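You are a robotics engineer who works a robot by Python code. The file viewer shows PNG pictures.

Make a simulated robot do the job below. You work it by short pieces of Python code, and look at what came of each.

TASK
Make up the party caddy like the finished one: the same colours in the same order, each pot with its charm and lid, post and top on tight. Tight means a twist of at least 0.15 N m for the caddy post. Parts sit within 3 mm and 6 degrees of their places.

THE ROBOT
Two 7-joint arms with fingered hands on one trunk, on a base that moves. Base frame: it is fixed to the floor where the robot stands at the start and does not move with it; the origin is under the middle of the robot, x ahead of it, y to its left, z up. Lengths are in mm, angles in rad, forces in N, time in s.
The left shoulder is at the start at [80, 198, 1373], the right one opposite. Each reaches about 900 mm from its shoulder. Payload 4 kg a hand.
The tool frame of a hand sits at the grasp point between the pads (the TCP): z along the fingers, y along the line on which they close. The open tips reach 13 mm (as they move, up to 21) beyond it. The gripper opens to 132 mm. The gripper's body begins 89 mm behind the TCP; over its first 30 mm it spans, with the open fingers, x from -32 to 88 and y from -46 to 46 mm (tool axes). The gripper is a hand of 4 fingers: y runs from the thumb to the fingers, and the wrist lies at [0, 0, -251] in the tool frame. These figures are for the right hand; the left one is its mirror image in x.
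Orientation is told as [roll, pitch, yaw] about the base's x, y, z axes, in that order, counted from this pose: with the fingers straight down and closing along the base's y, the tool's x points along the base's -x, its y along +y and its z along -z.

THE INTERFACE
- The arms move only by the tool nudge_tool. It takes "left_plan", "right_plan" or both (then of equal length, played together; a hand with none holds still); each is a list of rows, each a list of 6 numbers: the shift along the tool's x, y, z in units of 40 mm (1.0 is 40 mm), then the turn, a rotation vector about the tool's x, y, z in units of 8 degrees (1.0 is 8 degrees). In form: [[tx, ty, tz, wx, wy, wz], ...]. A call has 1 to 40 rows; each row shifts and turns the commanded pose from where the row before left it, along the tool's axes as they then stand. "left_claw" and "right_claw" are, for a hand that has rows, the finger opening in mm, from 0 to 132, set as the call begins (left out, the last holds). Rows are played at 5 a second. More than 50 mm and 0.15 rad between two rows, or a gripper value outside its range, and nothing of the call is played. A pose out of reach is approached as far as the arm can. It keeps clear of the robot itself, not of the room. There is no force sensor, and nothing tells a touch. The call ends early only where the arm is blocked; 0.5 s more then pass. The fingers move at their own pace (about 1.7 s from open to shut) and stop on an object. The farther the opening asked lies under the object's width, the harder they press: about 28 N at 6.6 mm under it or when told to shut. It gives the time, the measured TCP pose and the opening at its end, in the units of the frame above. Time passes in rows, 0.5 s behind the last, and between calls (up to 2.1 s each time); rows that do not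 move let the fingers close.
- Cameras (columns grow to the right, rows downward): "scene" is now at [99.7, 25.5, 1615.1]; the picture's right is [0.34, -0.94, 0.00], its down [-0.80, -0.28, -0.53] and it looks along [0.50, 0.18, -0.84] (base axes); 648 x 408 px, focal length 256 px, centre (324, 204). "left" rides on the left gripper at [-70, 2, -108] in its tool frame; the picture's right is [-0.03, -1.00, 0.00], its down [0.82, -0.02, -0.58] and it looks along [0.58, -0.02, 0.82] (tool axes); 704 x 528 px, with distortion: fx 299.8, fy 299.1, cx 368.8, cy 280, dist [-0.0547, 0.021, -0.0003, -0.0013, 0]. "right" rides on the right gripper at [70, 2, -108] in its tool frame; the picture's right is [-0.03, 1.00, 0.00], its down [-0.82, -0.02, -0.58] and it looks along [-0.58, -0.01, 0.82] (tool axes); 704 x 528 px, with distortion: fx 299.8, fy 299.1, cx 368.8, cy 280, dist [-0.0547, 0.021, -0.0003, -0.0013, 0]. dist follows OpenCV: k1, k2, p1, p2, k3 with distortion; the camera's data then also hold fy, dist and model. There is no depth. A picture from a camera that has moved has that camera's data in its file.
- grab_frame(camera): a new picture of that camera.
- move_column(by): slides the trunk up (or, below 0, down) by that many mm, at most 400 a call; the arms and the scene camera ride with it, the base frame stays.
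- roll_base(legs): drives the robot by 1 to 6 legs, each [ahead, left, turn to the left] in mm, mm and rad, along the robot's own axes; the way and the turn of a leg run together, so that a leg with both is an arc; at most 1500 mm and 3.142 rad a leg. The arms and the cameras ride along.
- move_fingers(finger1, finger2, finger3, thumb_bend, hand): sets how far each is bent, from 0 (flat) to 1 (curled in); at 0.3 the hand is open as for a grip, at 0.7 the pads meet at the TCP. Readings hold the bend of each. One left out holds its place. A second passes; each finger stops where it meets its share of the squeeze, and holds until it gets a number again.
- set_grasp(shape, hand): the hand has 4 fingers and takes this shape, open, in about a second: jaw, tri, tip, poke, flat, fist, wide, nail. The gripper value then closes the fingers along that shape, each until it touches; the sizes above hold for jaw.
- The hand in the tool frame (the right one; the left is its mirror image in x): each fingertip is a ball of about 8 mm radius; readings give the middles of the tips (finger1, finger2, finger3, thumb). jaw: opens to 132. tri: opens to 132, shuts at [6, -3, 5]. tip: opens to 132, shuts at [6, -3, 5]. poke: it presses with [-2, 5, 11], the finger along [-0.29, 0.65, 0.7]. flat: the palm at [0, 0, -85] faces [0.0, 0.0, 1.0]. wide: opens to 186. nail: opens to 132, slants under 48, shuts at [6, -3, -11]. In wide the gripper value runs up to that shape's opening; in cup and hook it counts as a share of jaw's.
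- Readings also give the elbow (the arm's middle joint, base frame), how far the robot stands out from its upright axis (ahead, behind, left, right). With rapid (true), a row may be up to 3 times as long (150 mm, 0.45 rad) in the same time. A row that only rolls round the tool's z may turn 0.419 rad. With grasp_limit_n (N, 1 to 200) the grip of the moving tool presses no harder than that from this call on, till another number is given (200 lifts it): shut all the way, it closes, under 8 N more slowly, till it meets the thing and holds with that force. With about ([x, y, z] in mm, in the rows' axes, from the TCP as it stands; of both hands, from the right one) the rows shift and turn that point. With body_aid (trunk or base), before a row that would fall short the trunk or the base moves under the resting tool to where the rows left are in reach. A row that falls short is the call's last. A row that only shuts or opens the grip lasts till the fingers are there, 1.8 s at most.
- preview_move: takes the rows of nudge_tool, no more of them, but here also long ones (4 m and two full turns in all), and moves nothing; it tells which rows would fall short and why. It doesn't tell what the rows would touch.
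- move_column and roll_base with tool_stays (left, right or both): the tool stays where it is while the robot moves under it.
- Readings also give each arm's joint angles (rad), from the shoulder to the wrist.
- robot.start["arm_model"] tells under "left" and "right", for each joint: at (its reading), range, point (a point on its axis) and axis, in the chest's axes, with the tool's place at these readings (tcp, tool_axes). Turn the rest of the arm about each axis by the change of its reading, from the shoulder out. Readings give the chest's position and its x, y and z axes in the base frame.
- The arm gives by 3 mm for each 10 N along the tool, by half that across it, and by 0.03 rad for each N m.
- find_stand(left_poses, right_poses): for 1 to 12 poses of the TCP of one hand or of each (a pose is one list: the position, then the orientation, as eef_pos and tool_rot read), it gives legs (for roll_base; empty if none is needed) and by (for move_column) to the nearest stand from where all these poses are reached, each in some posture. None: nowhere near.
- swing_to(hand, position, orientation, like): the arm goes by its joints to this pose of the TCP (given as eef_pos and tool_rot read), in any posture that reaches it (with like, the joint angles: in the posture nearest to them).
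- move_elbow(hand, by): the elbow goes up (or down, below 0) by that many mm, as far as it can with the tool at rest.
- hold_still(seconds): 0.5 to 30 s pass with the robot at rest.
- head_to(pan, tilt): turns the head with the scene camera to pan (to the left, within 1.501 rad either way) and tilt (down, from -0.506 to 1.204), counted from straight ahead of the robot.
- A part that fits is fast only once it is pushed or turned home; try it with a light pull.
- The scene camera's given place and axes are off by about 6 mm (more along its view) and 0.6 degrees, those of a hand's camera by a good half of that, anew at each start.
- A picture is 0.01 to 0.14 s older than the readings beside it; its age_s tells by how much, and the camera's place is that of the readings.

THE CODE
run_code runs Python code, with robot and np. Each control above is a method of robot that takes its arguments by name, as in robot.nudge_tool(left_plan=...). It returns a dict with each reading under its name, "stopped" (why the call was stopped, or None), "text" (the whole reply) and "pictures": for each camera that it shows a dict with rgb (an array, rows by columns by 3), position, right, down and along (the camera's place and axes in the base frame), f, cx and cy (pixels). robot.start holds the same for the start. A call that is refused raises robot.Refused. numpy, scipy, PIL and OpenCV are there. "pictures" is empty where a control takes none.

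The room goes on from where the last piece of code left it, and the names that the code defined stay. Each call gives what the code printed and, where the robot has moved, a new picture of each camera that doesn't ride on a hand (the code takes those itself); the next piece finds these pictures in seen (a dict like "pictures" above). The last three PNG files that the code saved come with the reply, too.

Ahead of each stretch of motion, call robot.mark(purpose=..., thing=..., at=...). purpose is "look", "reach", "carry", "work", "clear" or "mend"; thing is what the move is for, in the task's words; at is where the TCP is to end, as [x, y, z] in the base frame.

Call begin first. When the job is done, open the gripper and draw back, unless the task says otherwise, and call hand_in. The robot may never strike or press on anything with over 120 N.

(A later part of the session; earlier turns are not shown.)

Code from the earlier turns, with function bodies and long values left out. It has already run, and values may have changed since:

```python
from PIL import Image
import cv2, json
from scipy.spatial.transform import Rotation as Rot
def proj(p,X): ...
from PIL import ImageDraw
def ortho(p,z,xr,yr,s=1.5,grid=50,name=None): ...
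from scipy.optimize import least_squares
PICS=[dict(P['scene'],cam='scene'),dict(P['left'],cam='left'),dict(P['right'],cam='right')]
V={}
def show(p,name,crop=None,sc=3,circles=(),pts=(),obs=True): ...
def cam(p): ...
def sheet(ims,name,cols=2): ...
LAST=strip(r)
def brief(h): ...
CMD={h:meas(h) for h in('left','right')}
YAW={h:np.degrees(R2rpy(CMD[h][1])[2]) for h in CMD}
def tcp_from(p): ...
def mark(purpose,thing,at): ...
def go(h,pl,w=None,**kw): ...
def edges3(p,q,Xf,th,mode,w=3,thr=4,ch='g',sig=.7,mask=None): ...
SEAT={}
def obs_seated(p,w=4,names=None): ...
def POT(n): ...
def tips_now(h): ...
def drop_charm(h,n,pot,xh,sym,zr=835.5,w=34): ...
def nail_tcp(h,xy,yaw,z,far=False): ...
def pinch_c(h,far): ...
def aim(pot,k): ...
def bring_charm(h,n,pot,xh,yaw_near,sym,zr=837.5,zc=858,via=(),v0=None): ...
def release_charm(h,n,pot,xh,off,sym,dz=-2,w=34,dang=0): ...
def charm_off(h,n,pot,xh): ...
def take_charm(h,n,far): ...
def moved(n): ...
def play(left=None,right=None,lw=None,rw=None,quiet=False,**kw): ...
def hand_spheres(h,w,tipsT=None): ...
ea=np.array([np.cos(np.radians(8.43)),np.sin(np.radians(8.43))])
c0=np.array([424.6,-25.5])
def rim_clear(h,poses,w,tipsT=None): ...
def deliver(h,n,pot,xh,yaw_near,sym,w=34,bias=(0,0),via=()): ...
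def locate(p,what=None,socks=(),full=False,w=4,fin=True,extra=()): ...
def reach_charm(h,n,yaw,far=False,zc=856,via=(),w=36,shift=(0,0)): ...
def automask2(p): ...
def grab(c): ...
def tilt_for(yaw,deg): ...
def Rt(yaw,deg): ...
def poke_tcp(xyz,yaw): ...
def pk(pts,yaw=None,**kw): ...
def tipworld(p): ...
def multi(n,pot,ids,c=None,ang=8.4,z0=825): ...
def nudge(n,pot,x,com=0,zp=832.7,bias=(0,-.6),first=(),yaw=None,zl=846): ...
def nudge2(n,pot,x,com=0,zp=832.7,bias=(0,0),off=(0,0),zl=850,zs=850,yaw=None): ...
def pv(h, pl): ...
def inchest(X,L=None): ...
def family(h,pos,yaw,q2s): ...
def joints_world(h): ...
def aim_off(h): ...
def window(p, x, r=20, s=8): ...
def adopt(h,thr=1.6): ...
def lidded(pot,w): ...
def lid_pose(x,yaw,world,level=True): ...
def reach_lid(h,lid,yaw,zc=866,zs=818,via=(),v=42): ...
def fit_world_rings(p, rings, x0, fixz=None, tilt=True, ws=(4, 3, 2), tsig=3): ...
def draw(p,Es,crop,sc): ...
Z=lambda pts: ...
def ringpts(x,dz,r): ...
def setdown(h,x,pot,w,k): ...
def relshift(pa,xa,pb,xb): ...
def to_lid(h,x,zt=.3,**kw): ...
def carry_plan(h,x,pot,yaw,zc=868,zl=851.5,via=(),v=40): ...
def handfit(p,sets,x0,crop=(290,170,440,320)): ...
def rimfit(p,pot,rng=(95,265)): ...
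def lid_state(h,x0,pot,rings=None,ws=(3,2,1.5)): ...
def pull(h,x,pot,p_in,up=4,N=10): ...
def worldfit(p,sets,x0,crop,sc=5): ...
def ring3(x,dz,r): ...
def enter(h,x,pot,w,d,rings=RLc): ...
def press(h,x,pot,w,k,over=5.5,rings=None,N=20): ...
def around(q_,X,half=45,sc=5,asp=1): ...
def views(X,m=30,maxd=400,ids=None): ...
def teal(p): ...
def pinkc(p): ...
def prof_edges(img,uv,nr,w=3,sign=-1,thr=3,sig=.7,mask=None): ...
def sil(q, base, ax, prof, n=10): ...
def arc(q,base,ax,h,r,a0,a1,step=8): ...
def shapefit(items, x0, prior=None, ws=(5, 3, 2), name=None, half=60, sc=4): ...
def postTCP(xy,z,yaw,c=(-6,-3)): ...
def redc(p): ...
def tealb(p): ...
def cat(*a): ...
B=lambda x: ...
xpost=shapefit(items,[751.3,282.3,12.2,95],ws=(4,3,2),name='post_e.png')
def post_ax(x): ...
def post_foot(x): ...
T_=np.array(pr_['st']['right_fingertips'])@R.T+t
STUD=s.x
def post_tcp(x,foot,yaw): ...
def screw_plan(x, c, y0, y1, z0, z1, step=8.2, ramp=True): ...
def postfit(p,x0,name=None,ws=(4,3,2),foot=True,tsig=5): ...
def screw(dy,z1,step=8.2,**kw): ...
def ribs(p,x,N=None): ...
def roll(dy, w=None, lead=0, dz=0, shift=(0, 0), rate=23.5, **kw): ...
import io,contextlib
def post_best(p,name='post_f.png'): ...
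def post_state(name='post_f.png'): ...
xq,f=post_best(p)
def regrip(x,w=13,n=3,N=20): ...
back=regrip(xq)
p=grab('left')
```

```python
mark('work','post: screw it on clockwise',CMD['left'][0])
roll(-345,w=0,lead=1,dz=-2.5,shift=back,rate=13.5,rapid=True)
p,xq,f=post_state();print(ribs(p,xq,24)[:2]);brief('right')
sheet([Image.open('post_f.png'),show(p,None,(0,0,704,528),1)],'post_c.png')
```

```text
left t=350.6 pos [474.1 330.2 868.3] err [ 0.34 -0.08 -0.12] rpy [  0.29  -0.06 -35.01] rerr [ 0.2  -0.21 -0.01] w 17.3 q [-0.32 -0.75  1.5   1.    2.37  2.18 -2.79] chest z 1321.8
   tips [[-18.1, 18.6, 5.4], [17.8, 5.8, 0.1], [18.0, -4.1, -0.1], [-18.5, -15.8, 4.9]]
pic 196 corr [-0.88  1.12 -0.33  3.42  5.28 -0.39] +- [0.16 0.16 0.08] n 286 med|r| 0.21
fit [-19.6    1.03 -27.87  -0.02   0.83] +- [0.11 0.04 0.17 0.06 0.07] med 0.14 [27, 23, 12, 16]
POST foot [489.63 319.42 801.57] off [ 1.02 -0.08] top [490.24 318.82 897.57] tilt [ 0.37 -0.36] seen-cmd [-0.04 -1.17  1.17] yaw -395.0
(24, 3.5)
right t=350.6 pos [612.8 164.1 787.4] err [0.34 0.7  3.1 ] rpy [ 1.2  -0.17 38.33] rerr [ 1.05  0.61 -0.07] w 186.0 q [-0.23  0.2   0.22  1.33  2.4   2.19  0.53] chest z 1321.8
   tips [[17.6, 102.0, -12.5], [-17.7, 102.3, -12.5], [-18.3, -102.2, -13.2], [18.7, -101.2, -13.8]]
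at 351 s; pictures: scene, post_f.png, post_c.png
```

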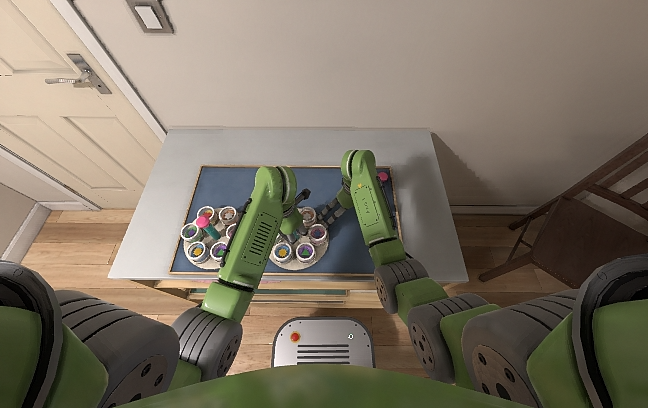

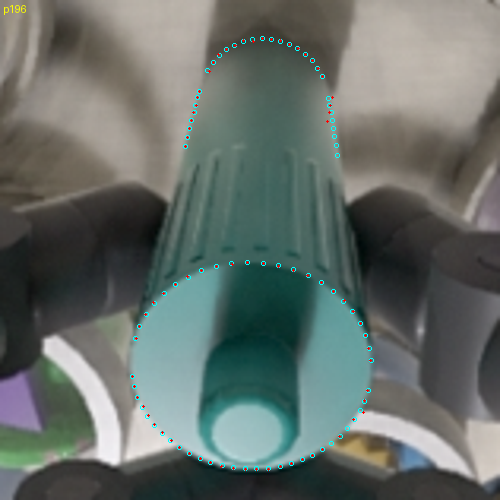

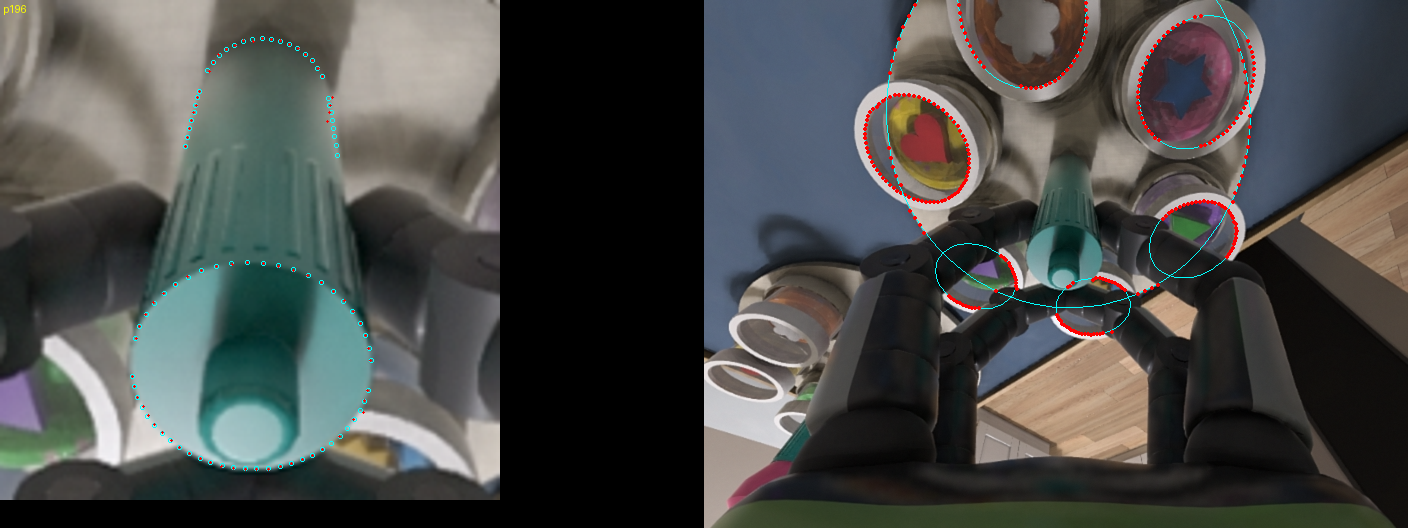

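```python
def unwrap(p,c,z0,z1,r=12.1,s=6):
    q=cam(p);v=q['position'][:2]-c;a0=np.arctan2(v[1],v[0]);th=a0+np.radians(np.arange(-70,70.1,140/(int(29*s))));zs=np.arange(z1,z0,-1/s)
    X=np.stack([c[0]+r*np.cos(th)[None]+0*zs[:,None],c[1]+r*np.sin(th)[None]+0*zs[:,None],zs[:,None]+0*th[None]],-1);uv=proj(q,X.reshape(-1,3)).astype(np.float32)
    I=cv2.remap(p['rgb'],uv[:,0].reshape(X.shape[:2]),uv[:,1].reshape(X.shape[:2]),cv2.INTER_CUBIC);im=Image.fromarray((255*(I/255.)**.6).astype(np.uint8));d=ImageDraw.Draw(im)
    for z in range(int(z0/5+1)*5,int(z1),5): d.line([0,(z1-z)*s,8,(z1-z)*s],fill=(255,255,0));d.text((10,(z1-z)*s-5),str(z),fill=(255,255,0))
    d.text((80,2),'p%d'%p['id'],fill=(255,255,255));return im
print(views([*V['fin'],850])[:14])
ims=[unwrap(PICS[i],V['fin'],780,920) for i in(105,104,94,4)]+[unwrap(PICS[i],xpost[:2],780,920) for i in(174,177)]+[unwrap(p,STUD[:2],780,920)]
sheet(ims,'post_g.png',7)
```

```text
[(179, 89, True), (180, 92, True), (182, 90, True), (184, 93, True), (193, 91, True), (194, 94, True), (196, 7, True), (262, 103, True), (266, 102, True), (268, 101, True), (278, 104, True), (280, 4, True), (314, 193, True), (321, 196, True)]
at 351 s; pictures: post_g.png
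```

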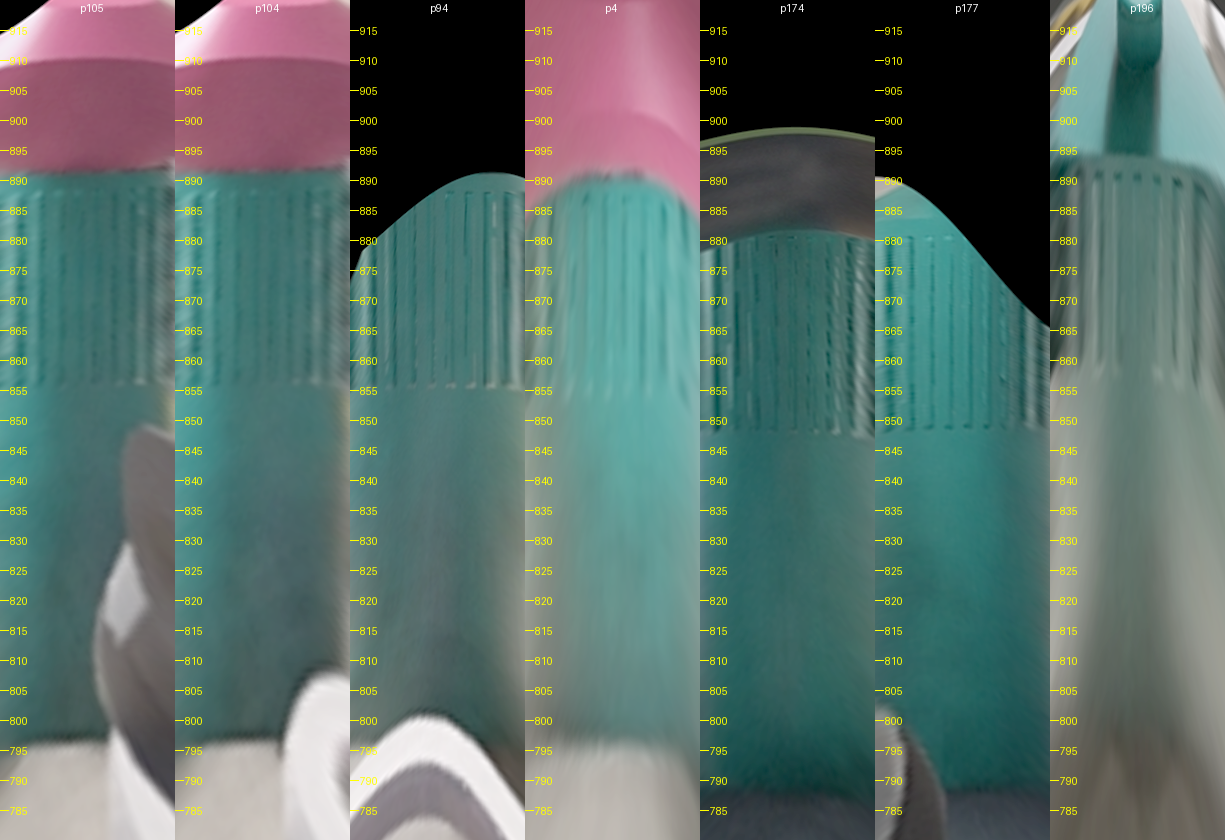

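```python
def top_z(p,x):
    t,R=tcp_from(p);T=t+R@x[:3];C=cam(p)['position'];d=T-C;h=d[:2]/np.linalg.norm(d[:2]);s=((STUD[:2]-C[:2])@h)/(d[:2]@h);X=C+s*d;return round(float(X[2]),1),round(float(np.cross(h,X[:2]-STUD[:2])),1)
for i,x_ in((190,[-17.76,1.03,-23.97]),(191,[-18.2,.88,-25.01]),(192,[-18.06,.82,-24.38]),(193,[-17.96,.84,-24.72]),(194,[-20.59,1.49,-26.86]),(196,[-19.6,1.03,-27.87])): print(i,top_z(PICS[i],np.array(x_)))
```

```text
190 (899.4, -1.3)
191 (897.6, -0.4)
192 (896.9, 0.4)
193 (896.0, -0.6)
194 (895.9, -0.4)
196 (894.7, -0.4)
at 351 s; pictures: none, as the robot has not moved
```

```python
mark('work','post: let go and swing back for the next turn',CMD['left'][0])
roll(345,w=36,lead=2,rate=20,rapid=True)
p,xq,f=post_state();print(top_z(p,xq),ribs(p,xq,24)[:2])
back=regrip(xq,w=0,n=3)
mark('work','post: screw it on clockwise',CMD['left'][0])
roll(-345,dz=-1.5,shift=back,rate=15,rapid=True)
p,xq,f=post_state();print(top_z(p,xq),ribs(p,xq,24)[:2]);brief('right')
sheet([Image.open('post_f.png'),show(p,None,(0,0,704,528),1)],'post_c.png')
```

```text
left t=356.3 pos [476.2 334.5 867.8] err [-0.53  0.71 -0.62] rpy [  0.34  -0.11 -49.56] rerr [ 0.13 -0.34  0.44] w 35.5 q [-0.3  -0.28  0.63  1.69  1.93  2.77  2.78] chest z 1321.3
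   tips [[-18.2, 26.4, 5.6], [18.4, 26.5, 4.9], [18.2, -24.7, 4.6], [-18.1, -25.4, 5.1]]
pic 197 corr [-0.64  0.02 -0.18  1.46  1.89 -1.3 ] +- [0.16 0.16 0.09] n 330 med|r| 0.21
fit [-20.29   1.43 -28.26   0.31   0.64] +- [0.11 0.04 0.19 0.07 0.08] med 0.16 [20, 23, 8, 16]
POST foot [489.22 319.04 801.17] off [ 0.61 -0.47] top [489.74 318.63 897.17] tilt [ 0.31 -0.25] seen-cmd [-1.07 -0.67  0.39] yaw -50.0
(894.9, -0.3) (24, 2.7)
shift [-1.06  0.6 ]
left t=357.4 pos [478.4 333.3 867.4] err [ 0.54 -0.07 -1.02] rpy [  0.23   0.   -49.9 ] rerr [ 0.15 -0.18  0.1 ] w 17.2 q [-0.3  -0.27  0.63  1.68  1.93  2.77  2.77] chest z 1321.3
   tips [[-18.1, 19.9, 6.1], [17.3, 16.0, 6.3], [18.1, -11.9, 6.2], [-17.4, -19.7, 5.9]]
left t=363.0 pos [472.2 329.9 865.2] err [-1.56 -0.38 -1.72] rpy [ -0.29   0.17 -34.95] rerr [-0.14  0.31  0.05] w 12.4 q [-0.31 -0.73  1.48  1.02  2.37  2.2  -2.81] chest z 1319.2
   tips [[-18.4, 17.1, 5.1], [18.7, 5.6, 4.2], [18.9, -3.8, 3.6], [-19.1, -17.4, 4.7]]
pic 198 corr [-0.31  0.57 -0.92  1.07  1.4   1.95] +- [0.15 0.15 0.08] n 284 med|r| 0.21
fit [-19.75   0.34 -29.85  -0.2    0.45] +- [0.1  0.04 0.16 0.06 0.07] med 0.1 [27, 22, 12, 16]
POST foot [489.66 319.4  800.33] off [ 1.05 -0.1 ] top [490.34 318.96 896.33] tilt [ 0.4  -0.26] seen-cmd [ 0.12 -0.37 -0.43] yaw -395.0
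(893.6, -0.6) (24, -4.7)
right t=363.0 pos [614.3 164.2 787. ] err [1.84 0.8  2.7 ] rpy [ 1.32 -0.23 38.33] rerr [ 1.18  0.64 -0.07] w 186.0 q [-0.23  0.23  0.16  1.38  2.38  2.21  0.52] chest z 1319.2
   tips [[18.3, 103.2, -12.9], [-18.2, 102.7, -12.9], [-18.3, -102.2, -13.2], [18.7, -101.2, -13.8]]
at 363 s; pictures: scene, post_f.png, post_c.png
```

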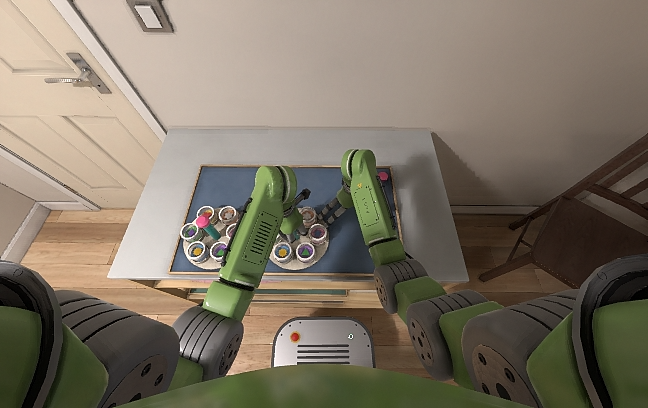

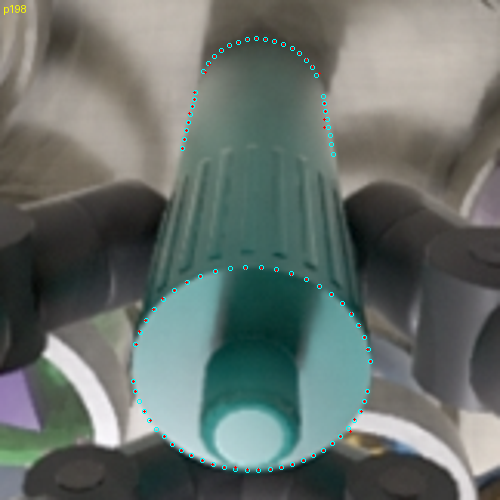

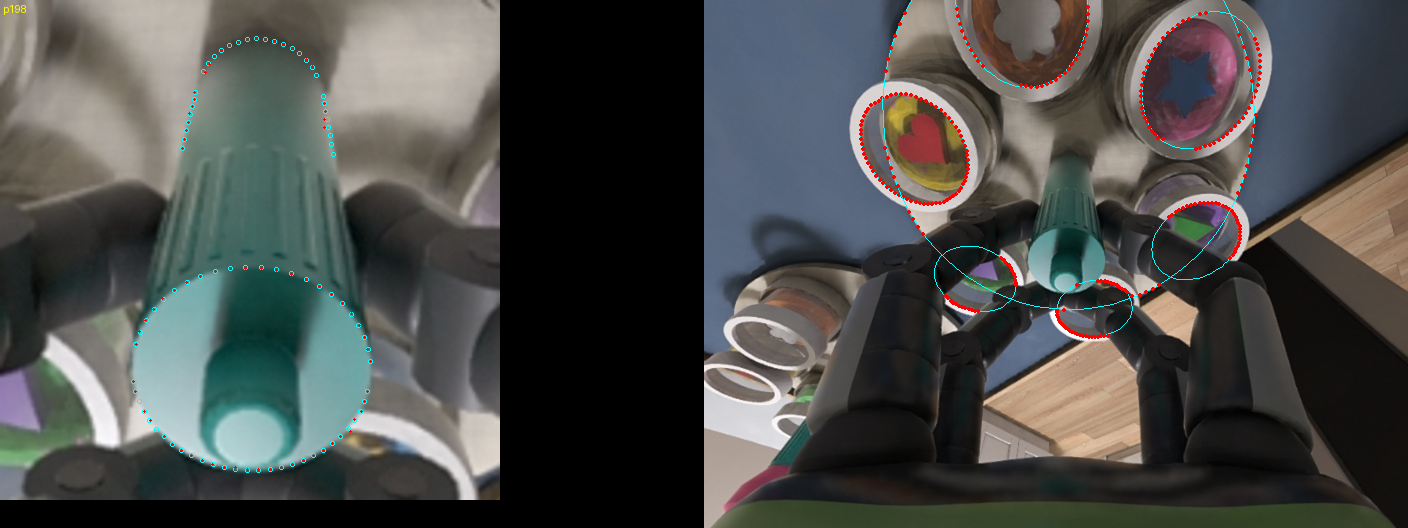

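```python
mark('work','post: let go and swing back for the next turn',CMD['left'][0])
roll(345,w=36,lead=2,rate=20,rapid=True)
p,xq,f=post_state();print(top_z(p,xq),ribs(p,xq,24)[:2])
back=regrip(xq,w=0,n=6)
p,xq,f=post_state();ph0=ribs(p,xq,24)[1];print(top_z(p,xq),ph0)
mark('work','post: screw it on clockwise',CMD['left'][0])
for k,dy in enumerate((-172,-173)):
    roll(dy,dz=-1.3 if k==0 else 0,shift=back if k==0 else (0,0),rate=14,rapid=True)
    p,xq,f=post_state();ph=ribs(p,xq,24)[1];dph=(ph-ph0+7.5)%15-7.5;print(top_z(p,xq),ph,'slip',dph)
    if abs(dph)>2.5: break
brief('right')
sheet([Image.open('post_f.png'),show(p,None,(0,0,704,528),1)],'post_c.png')
```

```text
left t=368.8 pos [477.1 334.6 866.1] err [ 0.37  0.81 -0.82] rpy [  0.     0.06 -49.68] rerr [0.04 0.04 0.32] w 36.7 q [-0.3  -0.26  0.59  1.7   1.93  2.77  2.77] chest z 1322.4
   tips [[-18.2, 25.8, 4.7], [18.1, 25.2, 4.8], [17.7, -26.2, 5.0], [-18.0, -26.8, 5.2]]
pic 199 corr [ 0.3   1.63 -1.92  1.89  0.17  2.99] +- [0.15 0.15 0.09] n 333 med|r| 0.18
fit [-19.36   0.28 -28.24   0.09   0.59] +- [0.11 0.04 0.18 0.07 0.07] med 0.13 [24, 23, 9, 16]
POST foot [489.33 319.06 800.09] off [ 0.72 -0.45] top [489.91 318.57 896.09] tilt [ 0.35 -0.29] seen-cmd [ 0.53 -0.66  0.87] yaw -50.0
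(893.6, -0.4) (24, -4.7)
shift [-0.34 -0.22]
left t=371.1 pos [477.3 333.8 866.5] err [ 0.52  0.4  -0.42] rpy [ -0.11   0.17 -49.79] rerr [0.06 0.2  0.21] w 13.0 q [-0.3  -0.26  0.59  1.7   1.93  2.77  2.77] chest z 1322.4
   tips [[-18.0, 17.9, 4.6], [18.3, 3.9, 3.8], [18.3, -6.3, 4.2], [-18.1, -17.1, 4.6]]
pic 200 corr [ 0.    0.01 -0.08  1.5   1.85  2.06] +- [0.16 0.16 0.09] n 300 med|r| 0.2
fit [-19.51   0.58 -29.27   0.07   0.52] +- [0.11 0.04 0.17 0.07 0.07] med 0.14 [26, 23, 8, 16]
POST foot [489.35 318.94 800.43] off [ 0.74 -0.56] top [489.98 318.53 896.43] tilt [ 0.38 -0.25] seen-cmd [ 0.18 -0.4   0.2 ] yaw -50.0
(893.8, -0.4) -4.3
left t=374.7 pos [501.6 309.  865.1] err [-0.52 -0.5  -0.52] rpy [  0.11  -0.06 137.97] rerr [-0.05  0.12 -0.03] w 12.9 q [-0.36 -0.43  1.1   1.2   2.23  2.4   0.12] chest z 1321.2
   tips [[-18.0, 17.9, 4.6], [18.3, 3.9, 3.8], [18.3, -6.3, 4.2], [-17.6, -16.5, 4.5]]
pic 201 corr [-1.26 -0.08 -0.93 -0.68 -0.18 -2.94] +- [0.15 0.15 0.08] n 304 med|r| 0.2
fit [-19.42   0.84 -29.17   0.01   0.87] +- [0.12 0.05 0.19 0.06 0.07] med 0.21 [27, 22, 16, 16]
POST foot [487.96 320.28 799.53] off [-0.65  0.77] top [487.33 321.35 895.52] tilt [-0.38  0.64] seen-cmd [ 0.07 -0.54  0.67] yaw -222.0
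(892.0, 0.5) -2.7 slip 1.5999999999999996
left t=378.1 pos [473.6 330.8 864.3] err [-0.16  0.52 -1.33] rpy [  0.06   0.06 -34.89] rerr [0.08 0.01 0.11] w 12.9 q [-0.31 -0.74  1.48  1.02  2.37  2.2  -2.81] chest z 1318.2
   tips [[-18.0, 17.9, 4.6], [18.3, 3.9, 3.8], [18.3, -6.3, 4.2], [-17.6, -17.0, 5.1]]
pic 202 corr [-0.64 -0.46  0.12  1.65  2.84 -1.67] +- [0.15 0.15 0.08] n 285 med|r| 0.24
fit [-19.7    0.76 -29.14  -0.02   0.6 ] +- [0.11 0.04 0.17 0.07 0.07] med 0.14 [29, 22, 11, 16]
POST foot [489.65 319.49 799.16] off [ 1.04 -0.02] top [490.38 319.09 895.16] tilt [ 0.44 -0.24] seen-cmd [ 0.02 -0.65  0.35] yaw -395.0
(892.5, -0.7) -1.6 slip 2.6999999999999993
right t=378.1 pos [614.  164.6 787.2] err [1.54 1.2  2.9 ] rpy [ 1.43 -0.29 38.27] rerr [ 1.3   0.66 -0.12] w 185.5 q [-0.23  0.26  0.1   1.42  2.38  2.22  0.51] chest z 1318.2
   tips [[18.2, 102.5, -13.4], [-17.9, 101.8, -12.9], [-18.3, -102.2, -13.2], [18.7, -101.2, -13.8]]
at 378 s; pictures: scene, post_f.png, post_c.png
```

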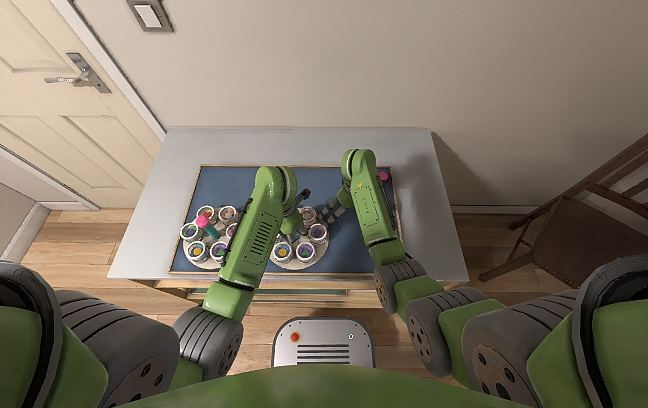

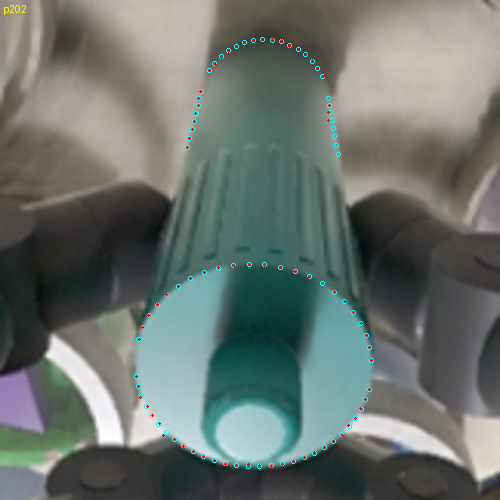

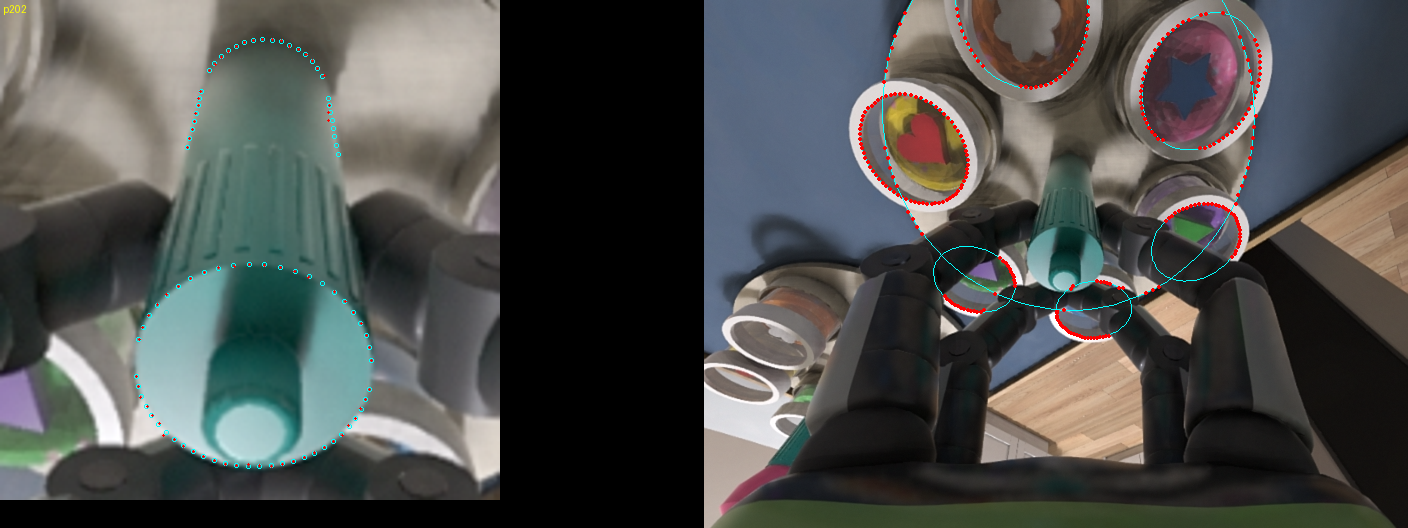

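```python
def cycle(parts=(-115,-115,-115),thr=3):
    global p,xq,f
    mark('work','post: let go and swing back for the next turn',CMD['left'][0])
    roll(-50-YAW['left'],w=36,lead=2,rate=20,rapid=True)
    p,xq,f=post_state();print(top_z(p,xq),ribs(p,xq,24)[:2])
    back=regrip(xq,w=0,n=6)
    p,xq,f=post_state();ph0=ribs(p,xq,24)[1];print(top_z(p,xq),ph0)
    mark('work','post: screw it on clockwise',CMD['left'][0])
    for k,dy in enumerate(parts):
        roll(dy,dz=-1.3 if k==0 else 0,shift=back if k==0 else (0,0),rate=14,rapid=True)
        p,xq,f=post_state();ph=ribs(p,xq,24)[1];dph=(ph-ph0+7.5)%15-7.5;print(top_z(p,xq),ph,'SLIP',round(dph,1));ph0=ph
        if abs(dph)>thr: break
    brief('right')
    sheet([Image.open('post_f.png'),show(p,None,(0,0,704,528),1)],'post_c.png')
cycle()
```

```text
left t=383.7 pos [477.3 333.  867.3] err [ 0.57 -0.79  1.67] rpy [  0.11   0.17 -49.33] rerr [0.21 0.02 0.67] w 36.4 q [-0.3  -0.26  0.59  1.7   1.93  2.76  2.78] chest z 1323.8
   tips [[-18.2, 25.6, 4.9], [17.1, 25.8, 5.3], [17.9, -25.8, 4.6], [-17.5, -25.7, 4.6]]
pic 203 corr [-0.44  1.18 -0.42  2.16 -0.21  1.74] +- [0.15 0.15 0.09] n 321 med|r| 0.19
fit [-19.44   1.06 -28.55   0.16   0.47] +- [0.11 0.04 0.17 0.07 0.07] med 0.13 [28, 23, 8, 16]
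POST foot [489.34 319.03 798.94] off [ 0.74 -0.48] top [489.95 318.54 894.94] tilt [ 0.36 -0.29] seen-cmd [-0.2  -1.17  0.76] yaw -50.0
(892.4, -0.4) (24, -1.3)
shift [-0.45  0.38]
left t=386.0 pos [477.2 332.9 865.5] err [-0.1  -0.79 -0.12] rpy [  0.11   0.06 -49.56] rerr [ 0.12 -0.05  0.44] w 12.8 q [-0.3  -0.25  0.59  1.7   1.93  2.76  2.78] chest z 1323.7
   tips [[-17.9, 17.1, 4.1], [18.8, 4.8, 4.6], [18.3, -6.0, 4.4], [-17.8, -16.7, 5.2]]
pic 204 corr [ 0.54  0.96 -1.57  1.66  1.92 -0.46] +- [0.15 0.15 0.09] n 303 med|r| 0.22
fit [-19.11   0.13 -28.98   0.05   0.51] +- [0.1  0.04 0.17 0.07 0.07] med 0.15 [27, 23, 9, 16]
POST foot [489.4  319.1  799.14] off [ 0.79 -0.4 ] top [490.   318.58 895.14] tilt [ 0.36 -0.31] seen-cmd [ 0.21 -0.67  0.52] yaw -50.0
(892.6, -0.5) -1.1
left t=388.9 pos [505.4 325.9 865.1] err [ 0.   -0.09  0.77] rpy [  -0.11    0.   -164.32] rerr [0.11 0.03 0.68] w 12.7 q [-0.31 -0.35  0.95  1.32  2.17  2.48  1.02] chest z 1322.5
   tips [[-18.1, 17.9, 4.0], [18.2, 3.4, 5.4], [18.3, -6.0, 4.4], [-19.5, -17.0, 3.9]]
pic 205 corr [-0.21  0.04 -0.11  0.43 -2.66 -1.4 ] +- [0.15 0.15 0.08] n 286 med|r| 0.2
fit [-19.31   0.59 -28.85  -0.04   0.64] +- [0.13 0.05 0.2  0.09 0.08] med 0.22 [28, 18, 8, 16]
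POST foot [487.98 319.52 798.45] off [-0.63  0.02] top [487.07 319.51 894.44] tilt [-0.55 -0.01] seen-cmd [ 0.06 -0.77  1.23] yaw -165.0
(892.1, 0.4) 0.0 SLIP 1.1
left t=391.6 pos [483.9 307.2 862.5] err [-2.31  3.89 -1.83] rpy [ 0.06 -0.29 80.44] rerr [0.29 0.01 0.44] w 1.7 q [-0.38 -0.58  1.29  1.1   2.3   2.29 -0.79] chest z 1322.1
   tips [[-18.8, 12.8, 5.2], [18.0, 6.1, 7.3], [18.4, -6.6, 5.5], [-19.9, -4.6, 2.9]]
pic 206 corr [ 0.08 -0.28 -0.7   0.7  -0.03 -0.78] +- [0.29 0.31 0.32] n 33 med|r| 1.17
fit [-11.5    0.16 -32.61  -0.21  -0.31] +- [0.28 0.09 0.4  0.13 0.42] med 0.44 [12, 11, 8, 0]
POST foot [487.07 319.5  800.6 ] off [-1.54 -0.  ] top [487.64 318.56 896.59] tilt [ 0.34 -0.56] seen-cmd [-0.47  4.03 -0.38] yaw -280.0
(898.1, -0.8) -0.4 SLIP -0.4
left t=394.4 pos [481.8 329.4 867.2] err [ 8.04 -0.88  2.88] rpy [  0.06   0.57 -33.98] rerr [0.37 0.44 1.02] w 0.0 q [-0.31 -0.71  1.47  1.    2.36  2.2  -2.79] chest z 1321.1
   tips [[-17.4, 9.3, 4.2], [17.0, 4.6, 5.1], [17.7, -4.7, 4.6], [-19.9, 0.3, 1.0]]
pic 207 corr [-1.19  0.23  1.69 -0.88 -1.66 -0.57] +- [0.27 0.31 0.33] n 62 med|r| 0.16
fit [-11.08  -5.48 -34.58  -0.03   0.1 ] +- [0.26 0.1  0.35 0.16 0.24] med 0.64 [18, 17, 2, 1]
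POST foot [487.82 320.33 804.62] off [-0.79  0.82] top [488.66 319.19 900.61] tilt [ 0.5  -0.68] seen-cmd [8.54 0.01 1.87] yaw -395.0
(900.4, 0.3) 5.7 SLIP 6.1
right t=394.4 pos [617.7 163.2 787.4] err [ 5.24 -0.2   3.1 ] rpy [ 1.89 -0.46 37.53] rerr [ 1.77  0.8  -0.86] w 185.7 q [-0.23  0.28  0.06  1.44  2.38  2.22  0.52] chest z 1321.1
   tips [[17.9, 105.0, -15.0], [-18.0, 101.8, -12.4], [-18.3, -102.2, -13.2], [18.7, -101.2, -13.8]]
at 394 s; pictures: scene, post_f.png, post_c.png
```

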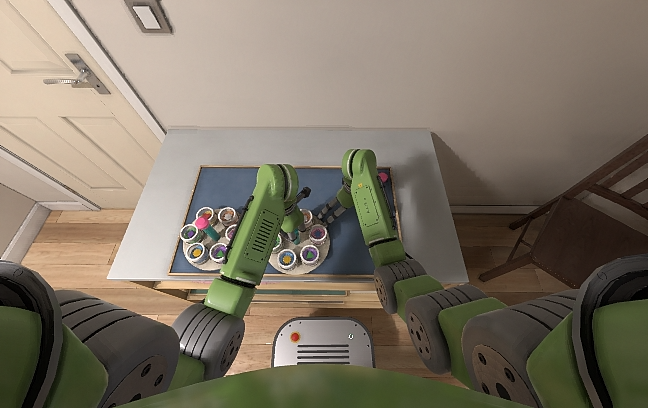

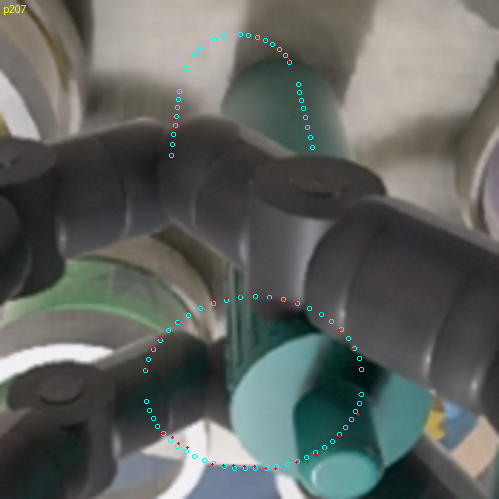

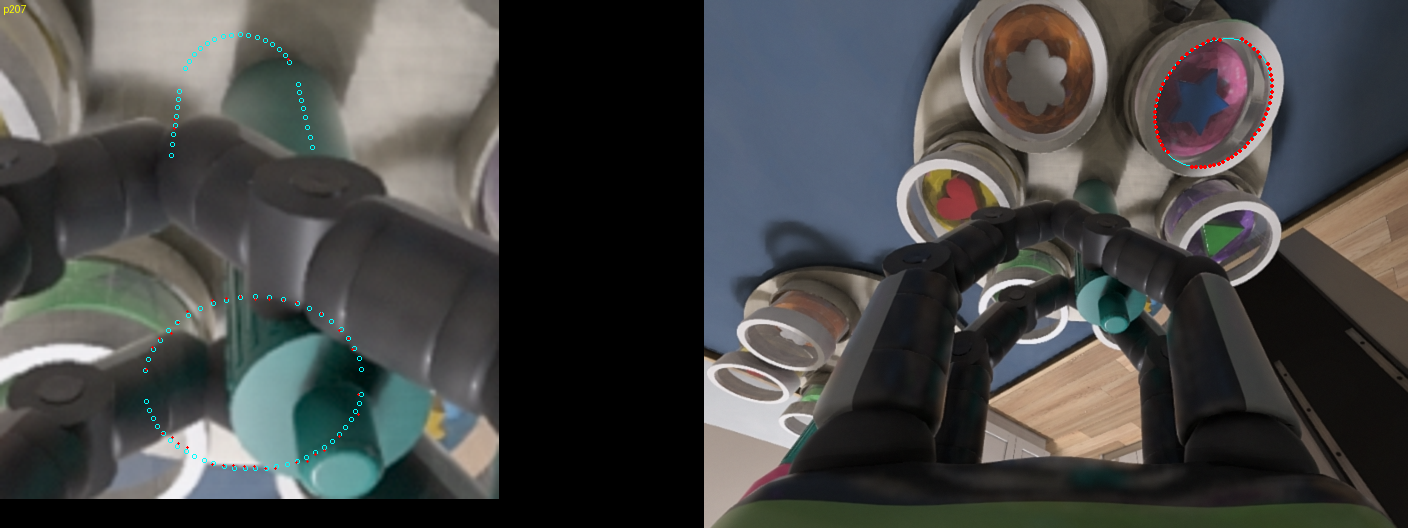

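```python
import inspect
from PIL import Image
pl_=grab('left');pr_=grab('right');ps_=grab('scene')
Image.fromarray(pl_['rgb']).resize((1408,1056)).save('a208l.png');Image.fromarray(pr_['rgb']).resize((1408,1056)).save('a208r.png');Image.fromarray(ps_['rgb']).resize((1296,816)).save('a208s.png')
print(pl_['id'],pr_['id'],ps_['id'])
```

```text
208 209 210
at 394 s; pictures: a208l.png, a208r.png, a208s.png
```

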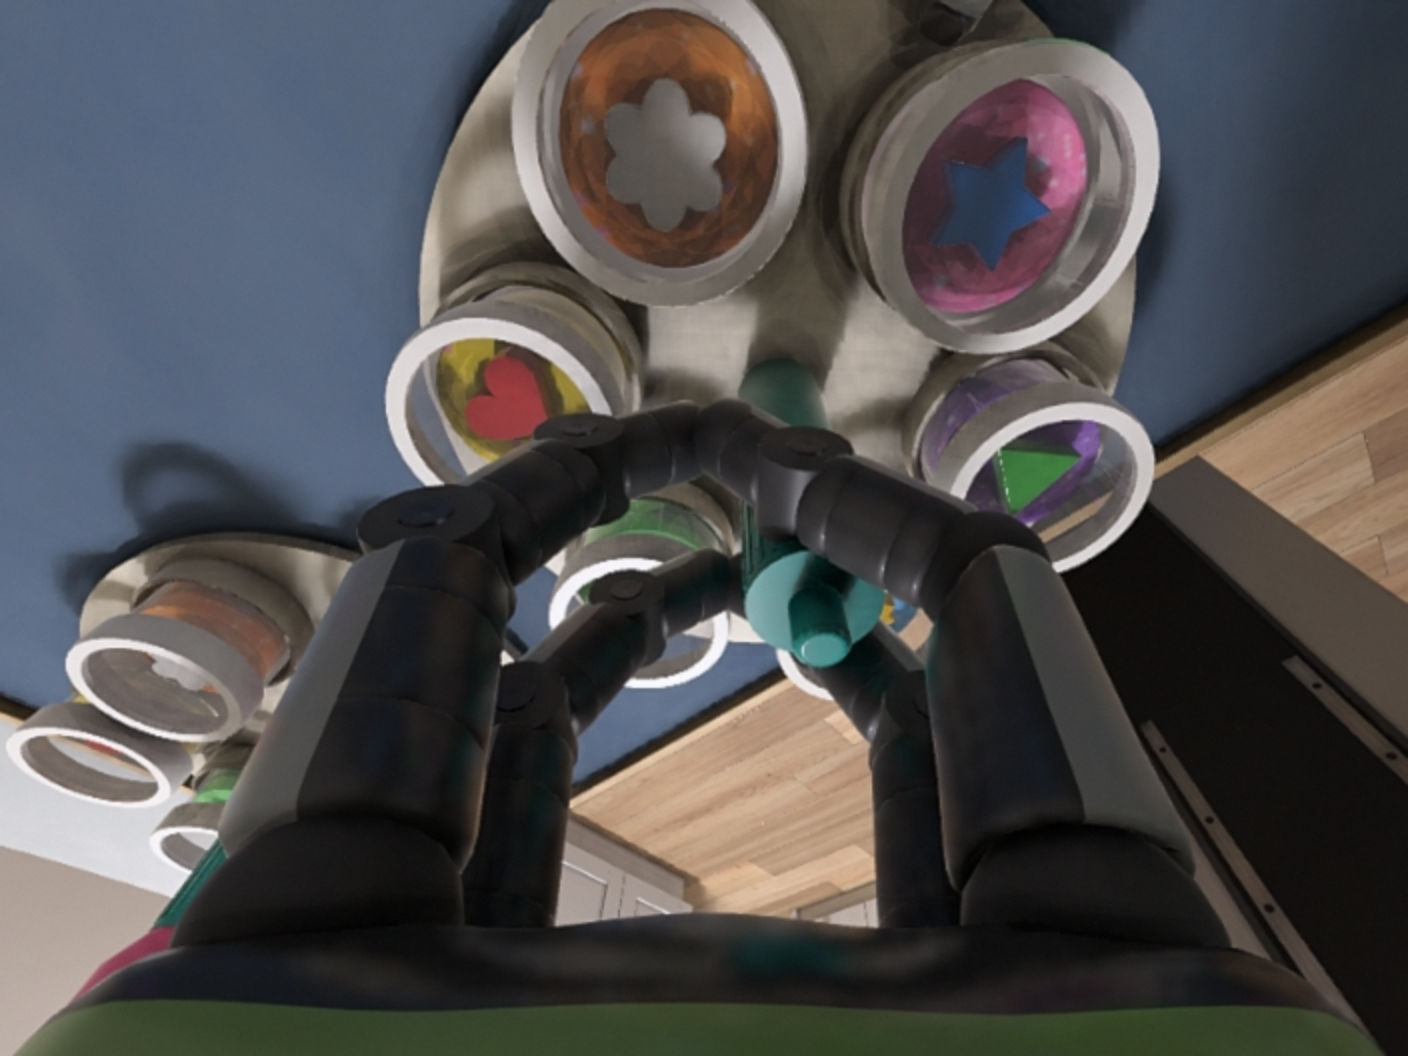

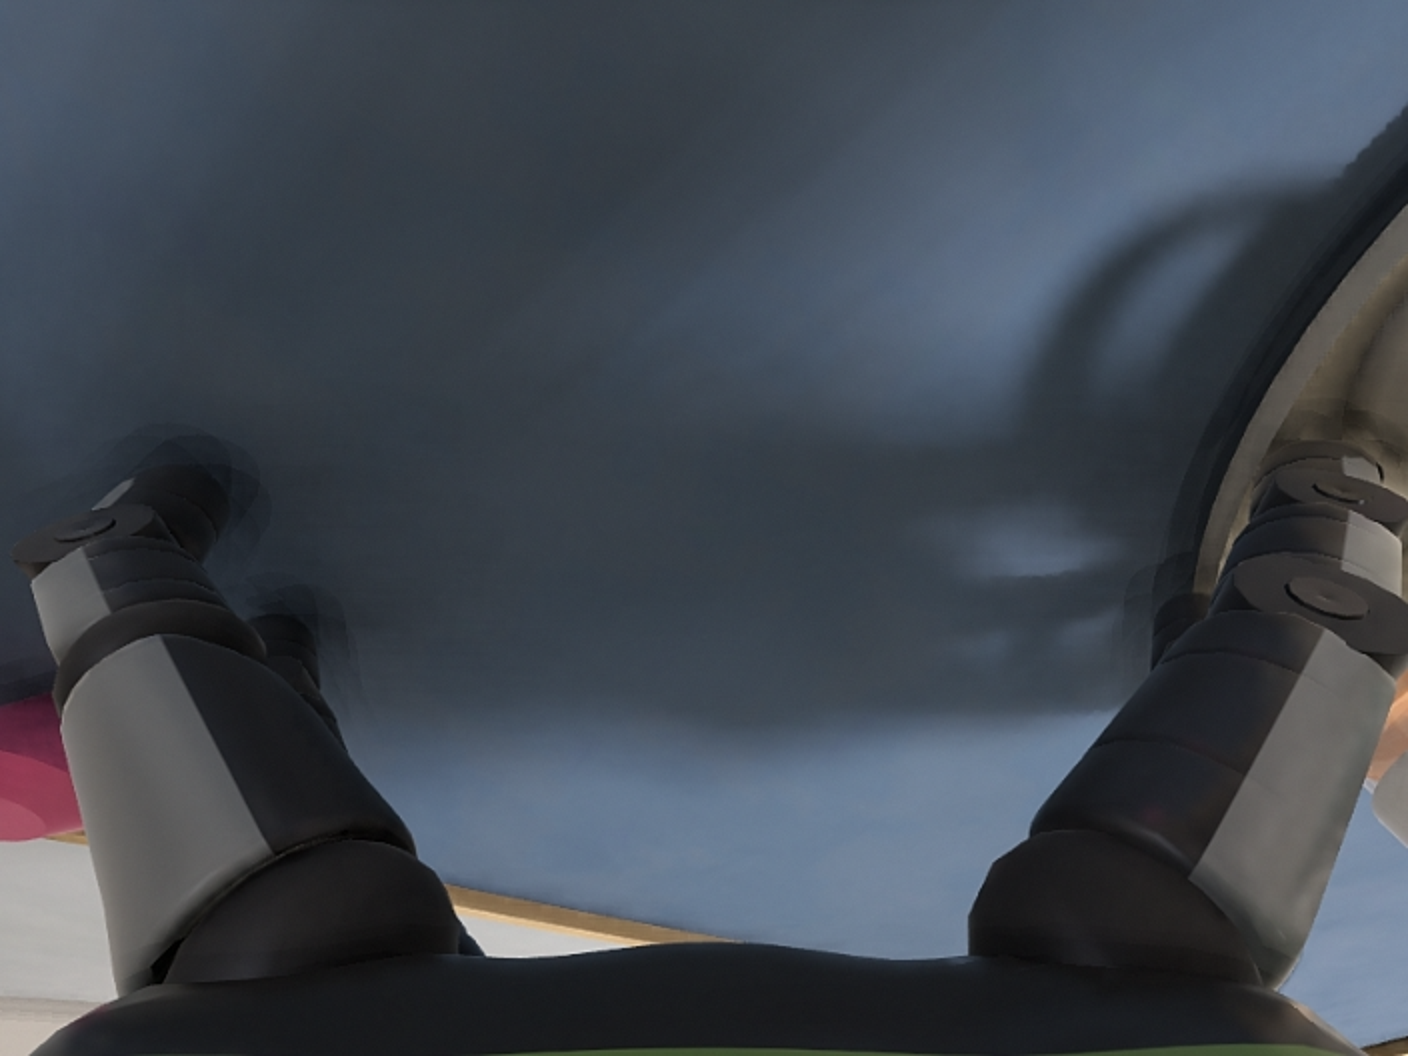

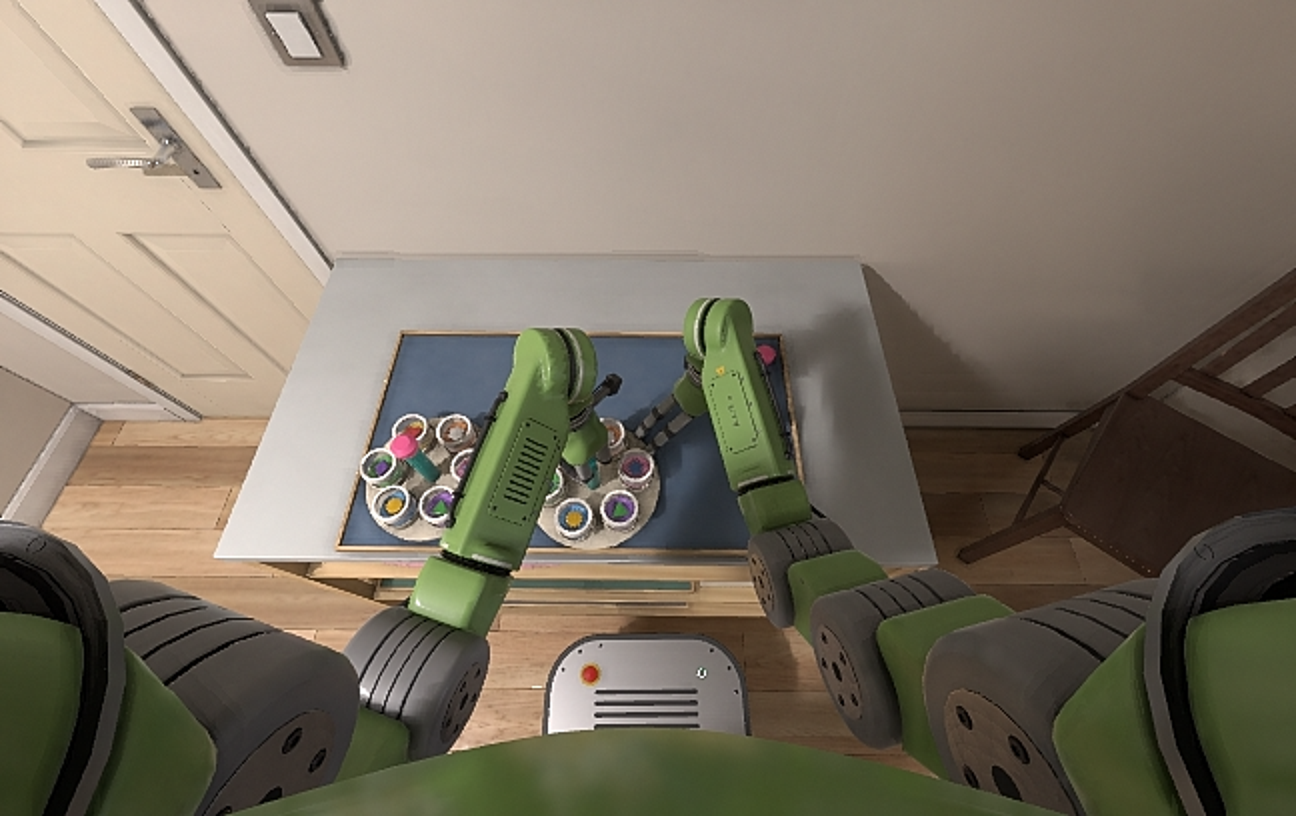

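```python
q=cam(pl_)
im=ortho(q,839.2,(380,620),(200,440),4,grid=20,name='a208o.png')
```

```text
at 394 s; pictures: a208o.png
```

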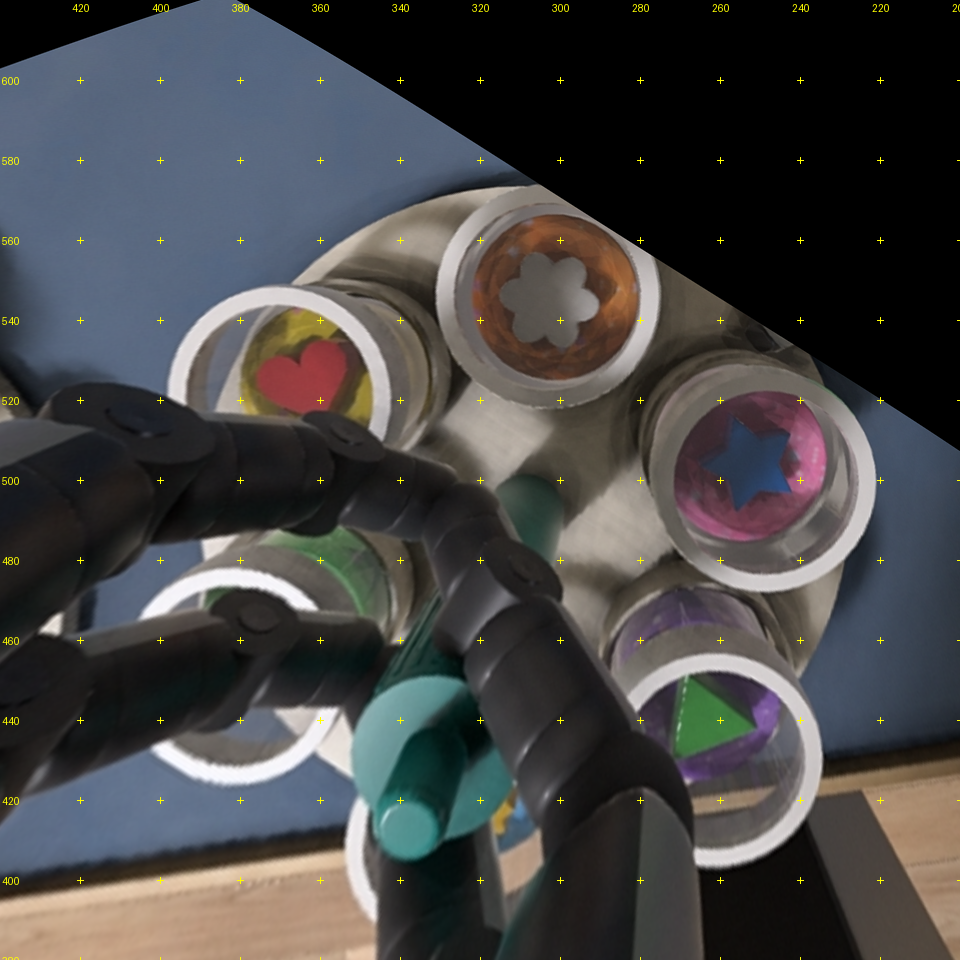

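```python
S0={n:POT(n) for n in SEAT};C0=V['cad'].copy();A0=float(V['cada'][0])
def cadfit(p,x0,ws=(6,4,2,1.5),name=None,tsig=2,zsig=1.5,q=None):
    # rigid fit of the six lids: x,y,dz,yaw,tiltx,tilty
    q=q or cam(p);x=np.array(x0,float)
    def Xf(x,n,r):
        Rm=Rot.from_rotvec(np.radians([x[4],x[5],0])).as_matrix()@Rot.from_euler('z',x[3],degrees=True).as_matrix();c=S0[n]-C0
        return lambda th:np.stack([c[0]+r*np.cos(th),c[1]+r*np.sin(th),np.full(len(th),839.2-790)],1)@Rm.T+[x[0],x[1],790+x[2]]
    for w in ws:
        E=[]
        for n in S0:
            th=np.radians(np.arange(0,360,4.));X=Xf(x,n,22.65)(th);uv=proj(q,X);dep=(X-q['position'])@q['along']
            ok=(dep>20)&(uv[:,0]>8)&(uv[:,0]<695)&(uv[:,1]>8)&(uv[:,1]<519)&(np.hypot((X-q['position'])@q['right'],(X-q['position'])@q['down'])<1.7*dep)
            if ok.sum()<10: continue
            e=edges3(p,q,Xf(x,n,22.65),th[ok],'+',w,thr=5,ch='min',mask=p.get('mask'))
            if len(e[0])>8: E.append((n,)+e)
        f=lambda x:np.concatenate([((proj(q,Xf(x,n,22.65)(th))-m)*nr).sum(1) for n,th,m,nr in E]+[x[4:]/tsig,[x[2]/zsig]])
        s=least_squares(f,x,loss='soft_l1',f_scale=.4);x=s.x
    print('cadfit p',p['id'],x,'med',np.median(abs(s.fun)).round(2),[(e[0],len(e[1])) for e in E])
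    if name: draw(p,[(proj(q,Xf(x,n,22.65)(np.linspace(0,2*np.pi,73))),m) for n,th,m,nr in E],(0,0,704,528),2).save(name)
    return x
xc=cadfit(pl_,[476,316,0,11,0,0],name='a208f.png')
t,R=tcp_from(pl_);print(t,R.T@(np.r_[xc[:2],862]-t))
ea_=ea;print('gap to near rim',(xc[:2]-c0)@ea-105, 'before',(C0-c0)@ea-105)
```

```text
cadfit p 208 [477.33 314.58   2.31  11.41   0.52  -1.49] med 0.21 [('pink', 75), ('green', 42), ('blue', 17), ('orange', 49), ('yellow', 51), ('purple', 63)]
[482.61 328.42 867.36] [ -3.43 -14.44   5.28]
gap to near rim -2.9869704921169244 before 8.962383062258553
at 394 s; pictures: a208f.png
```

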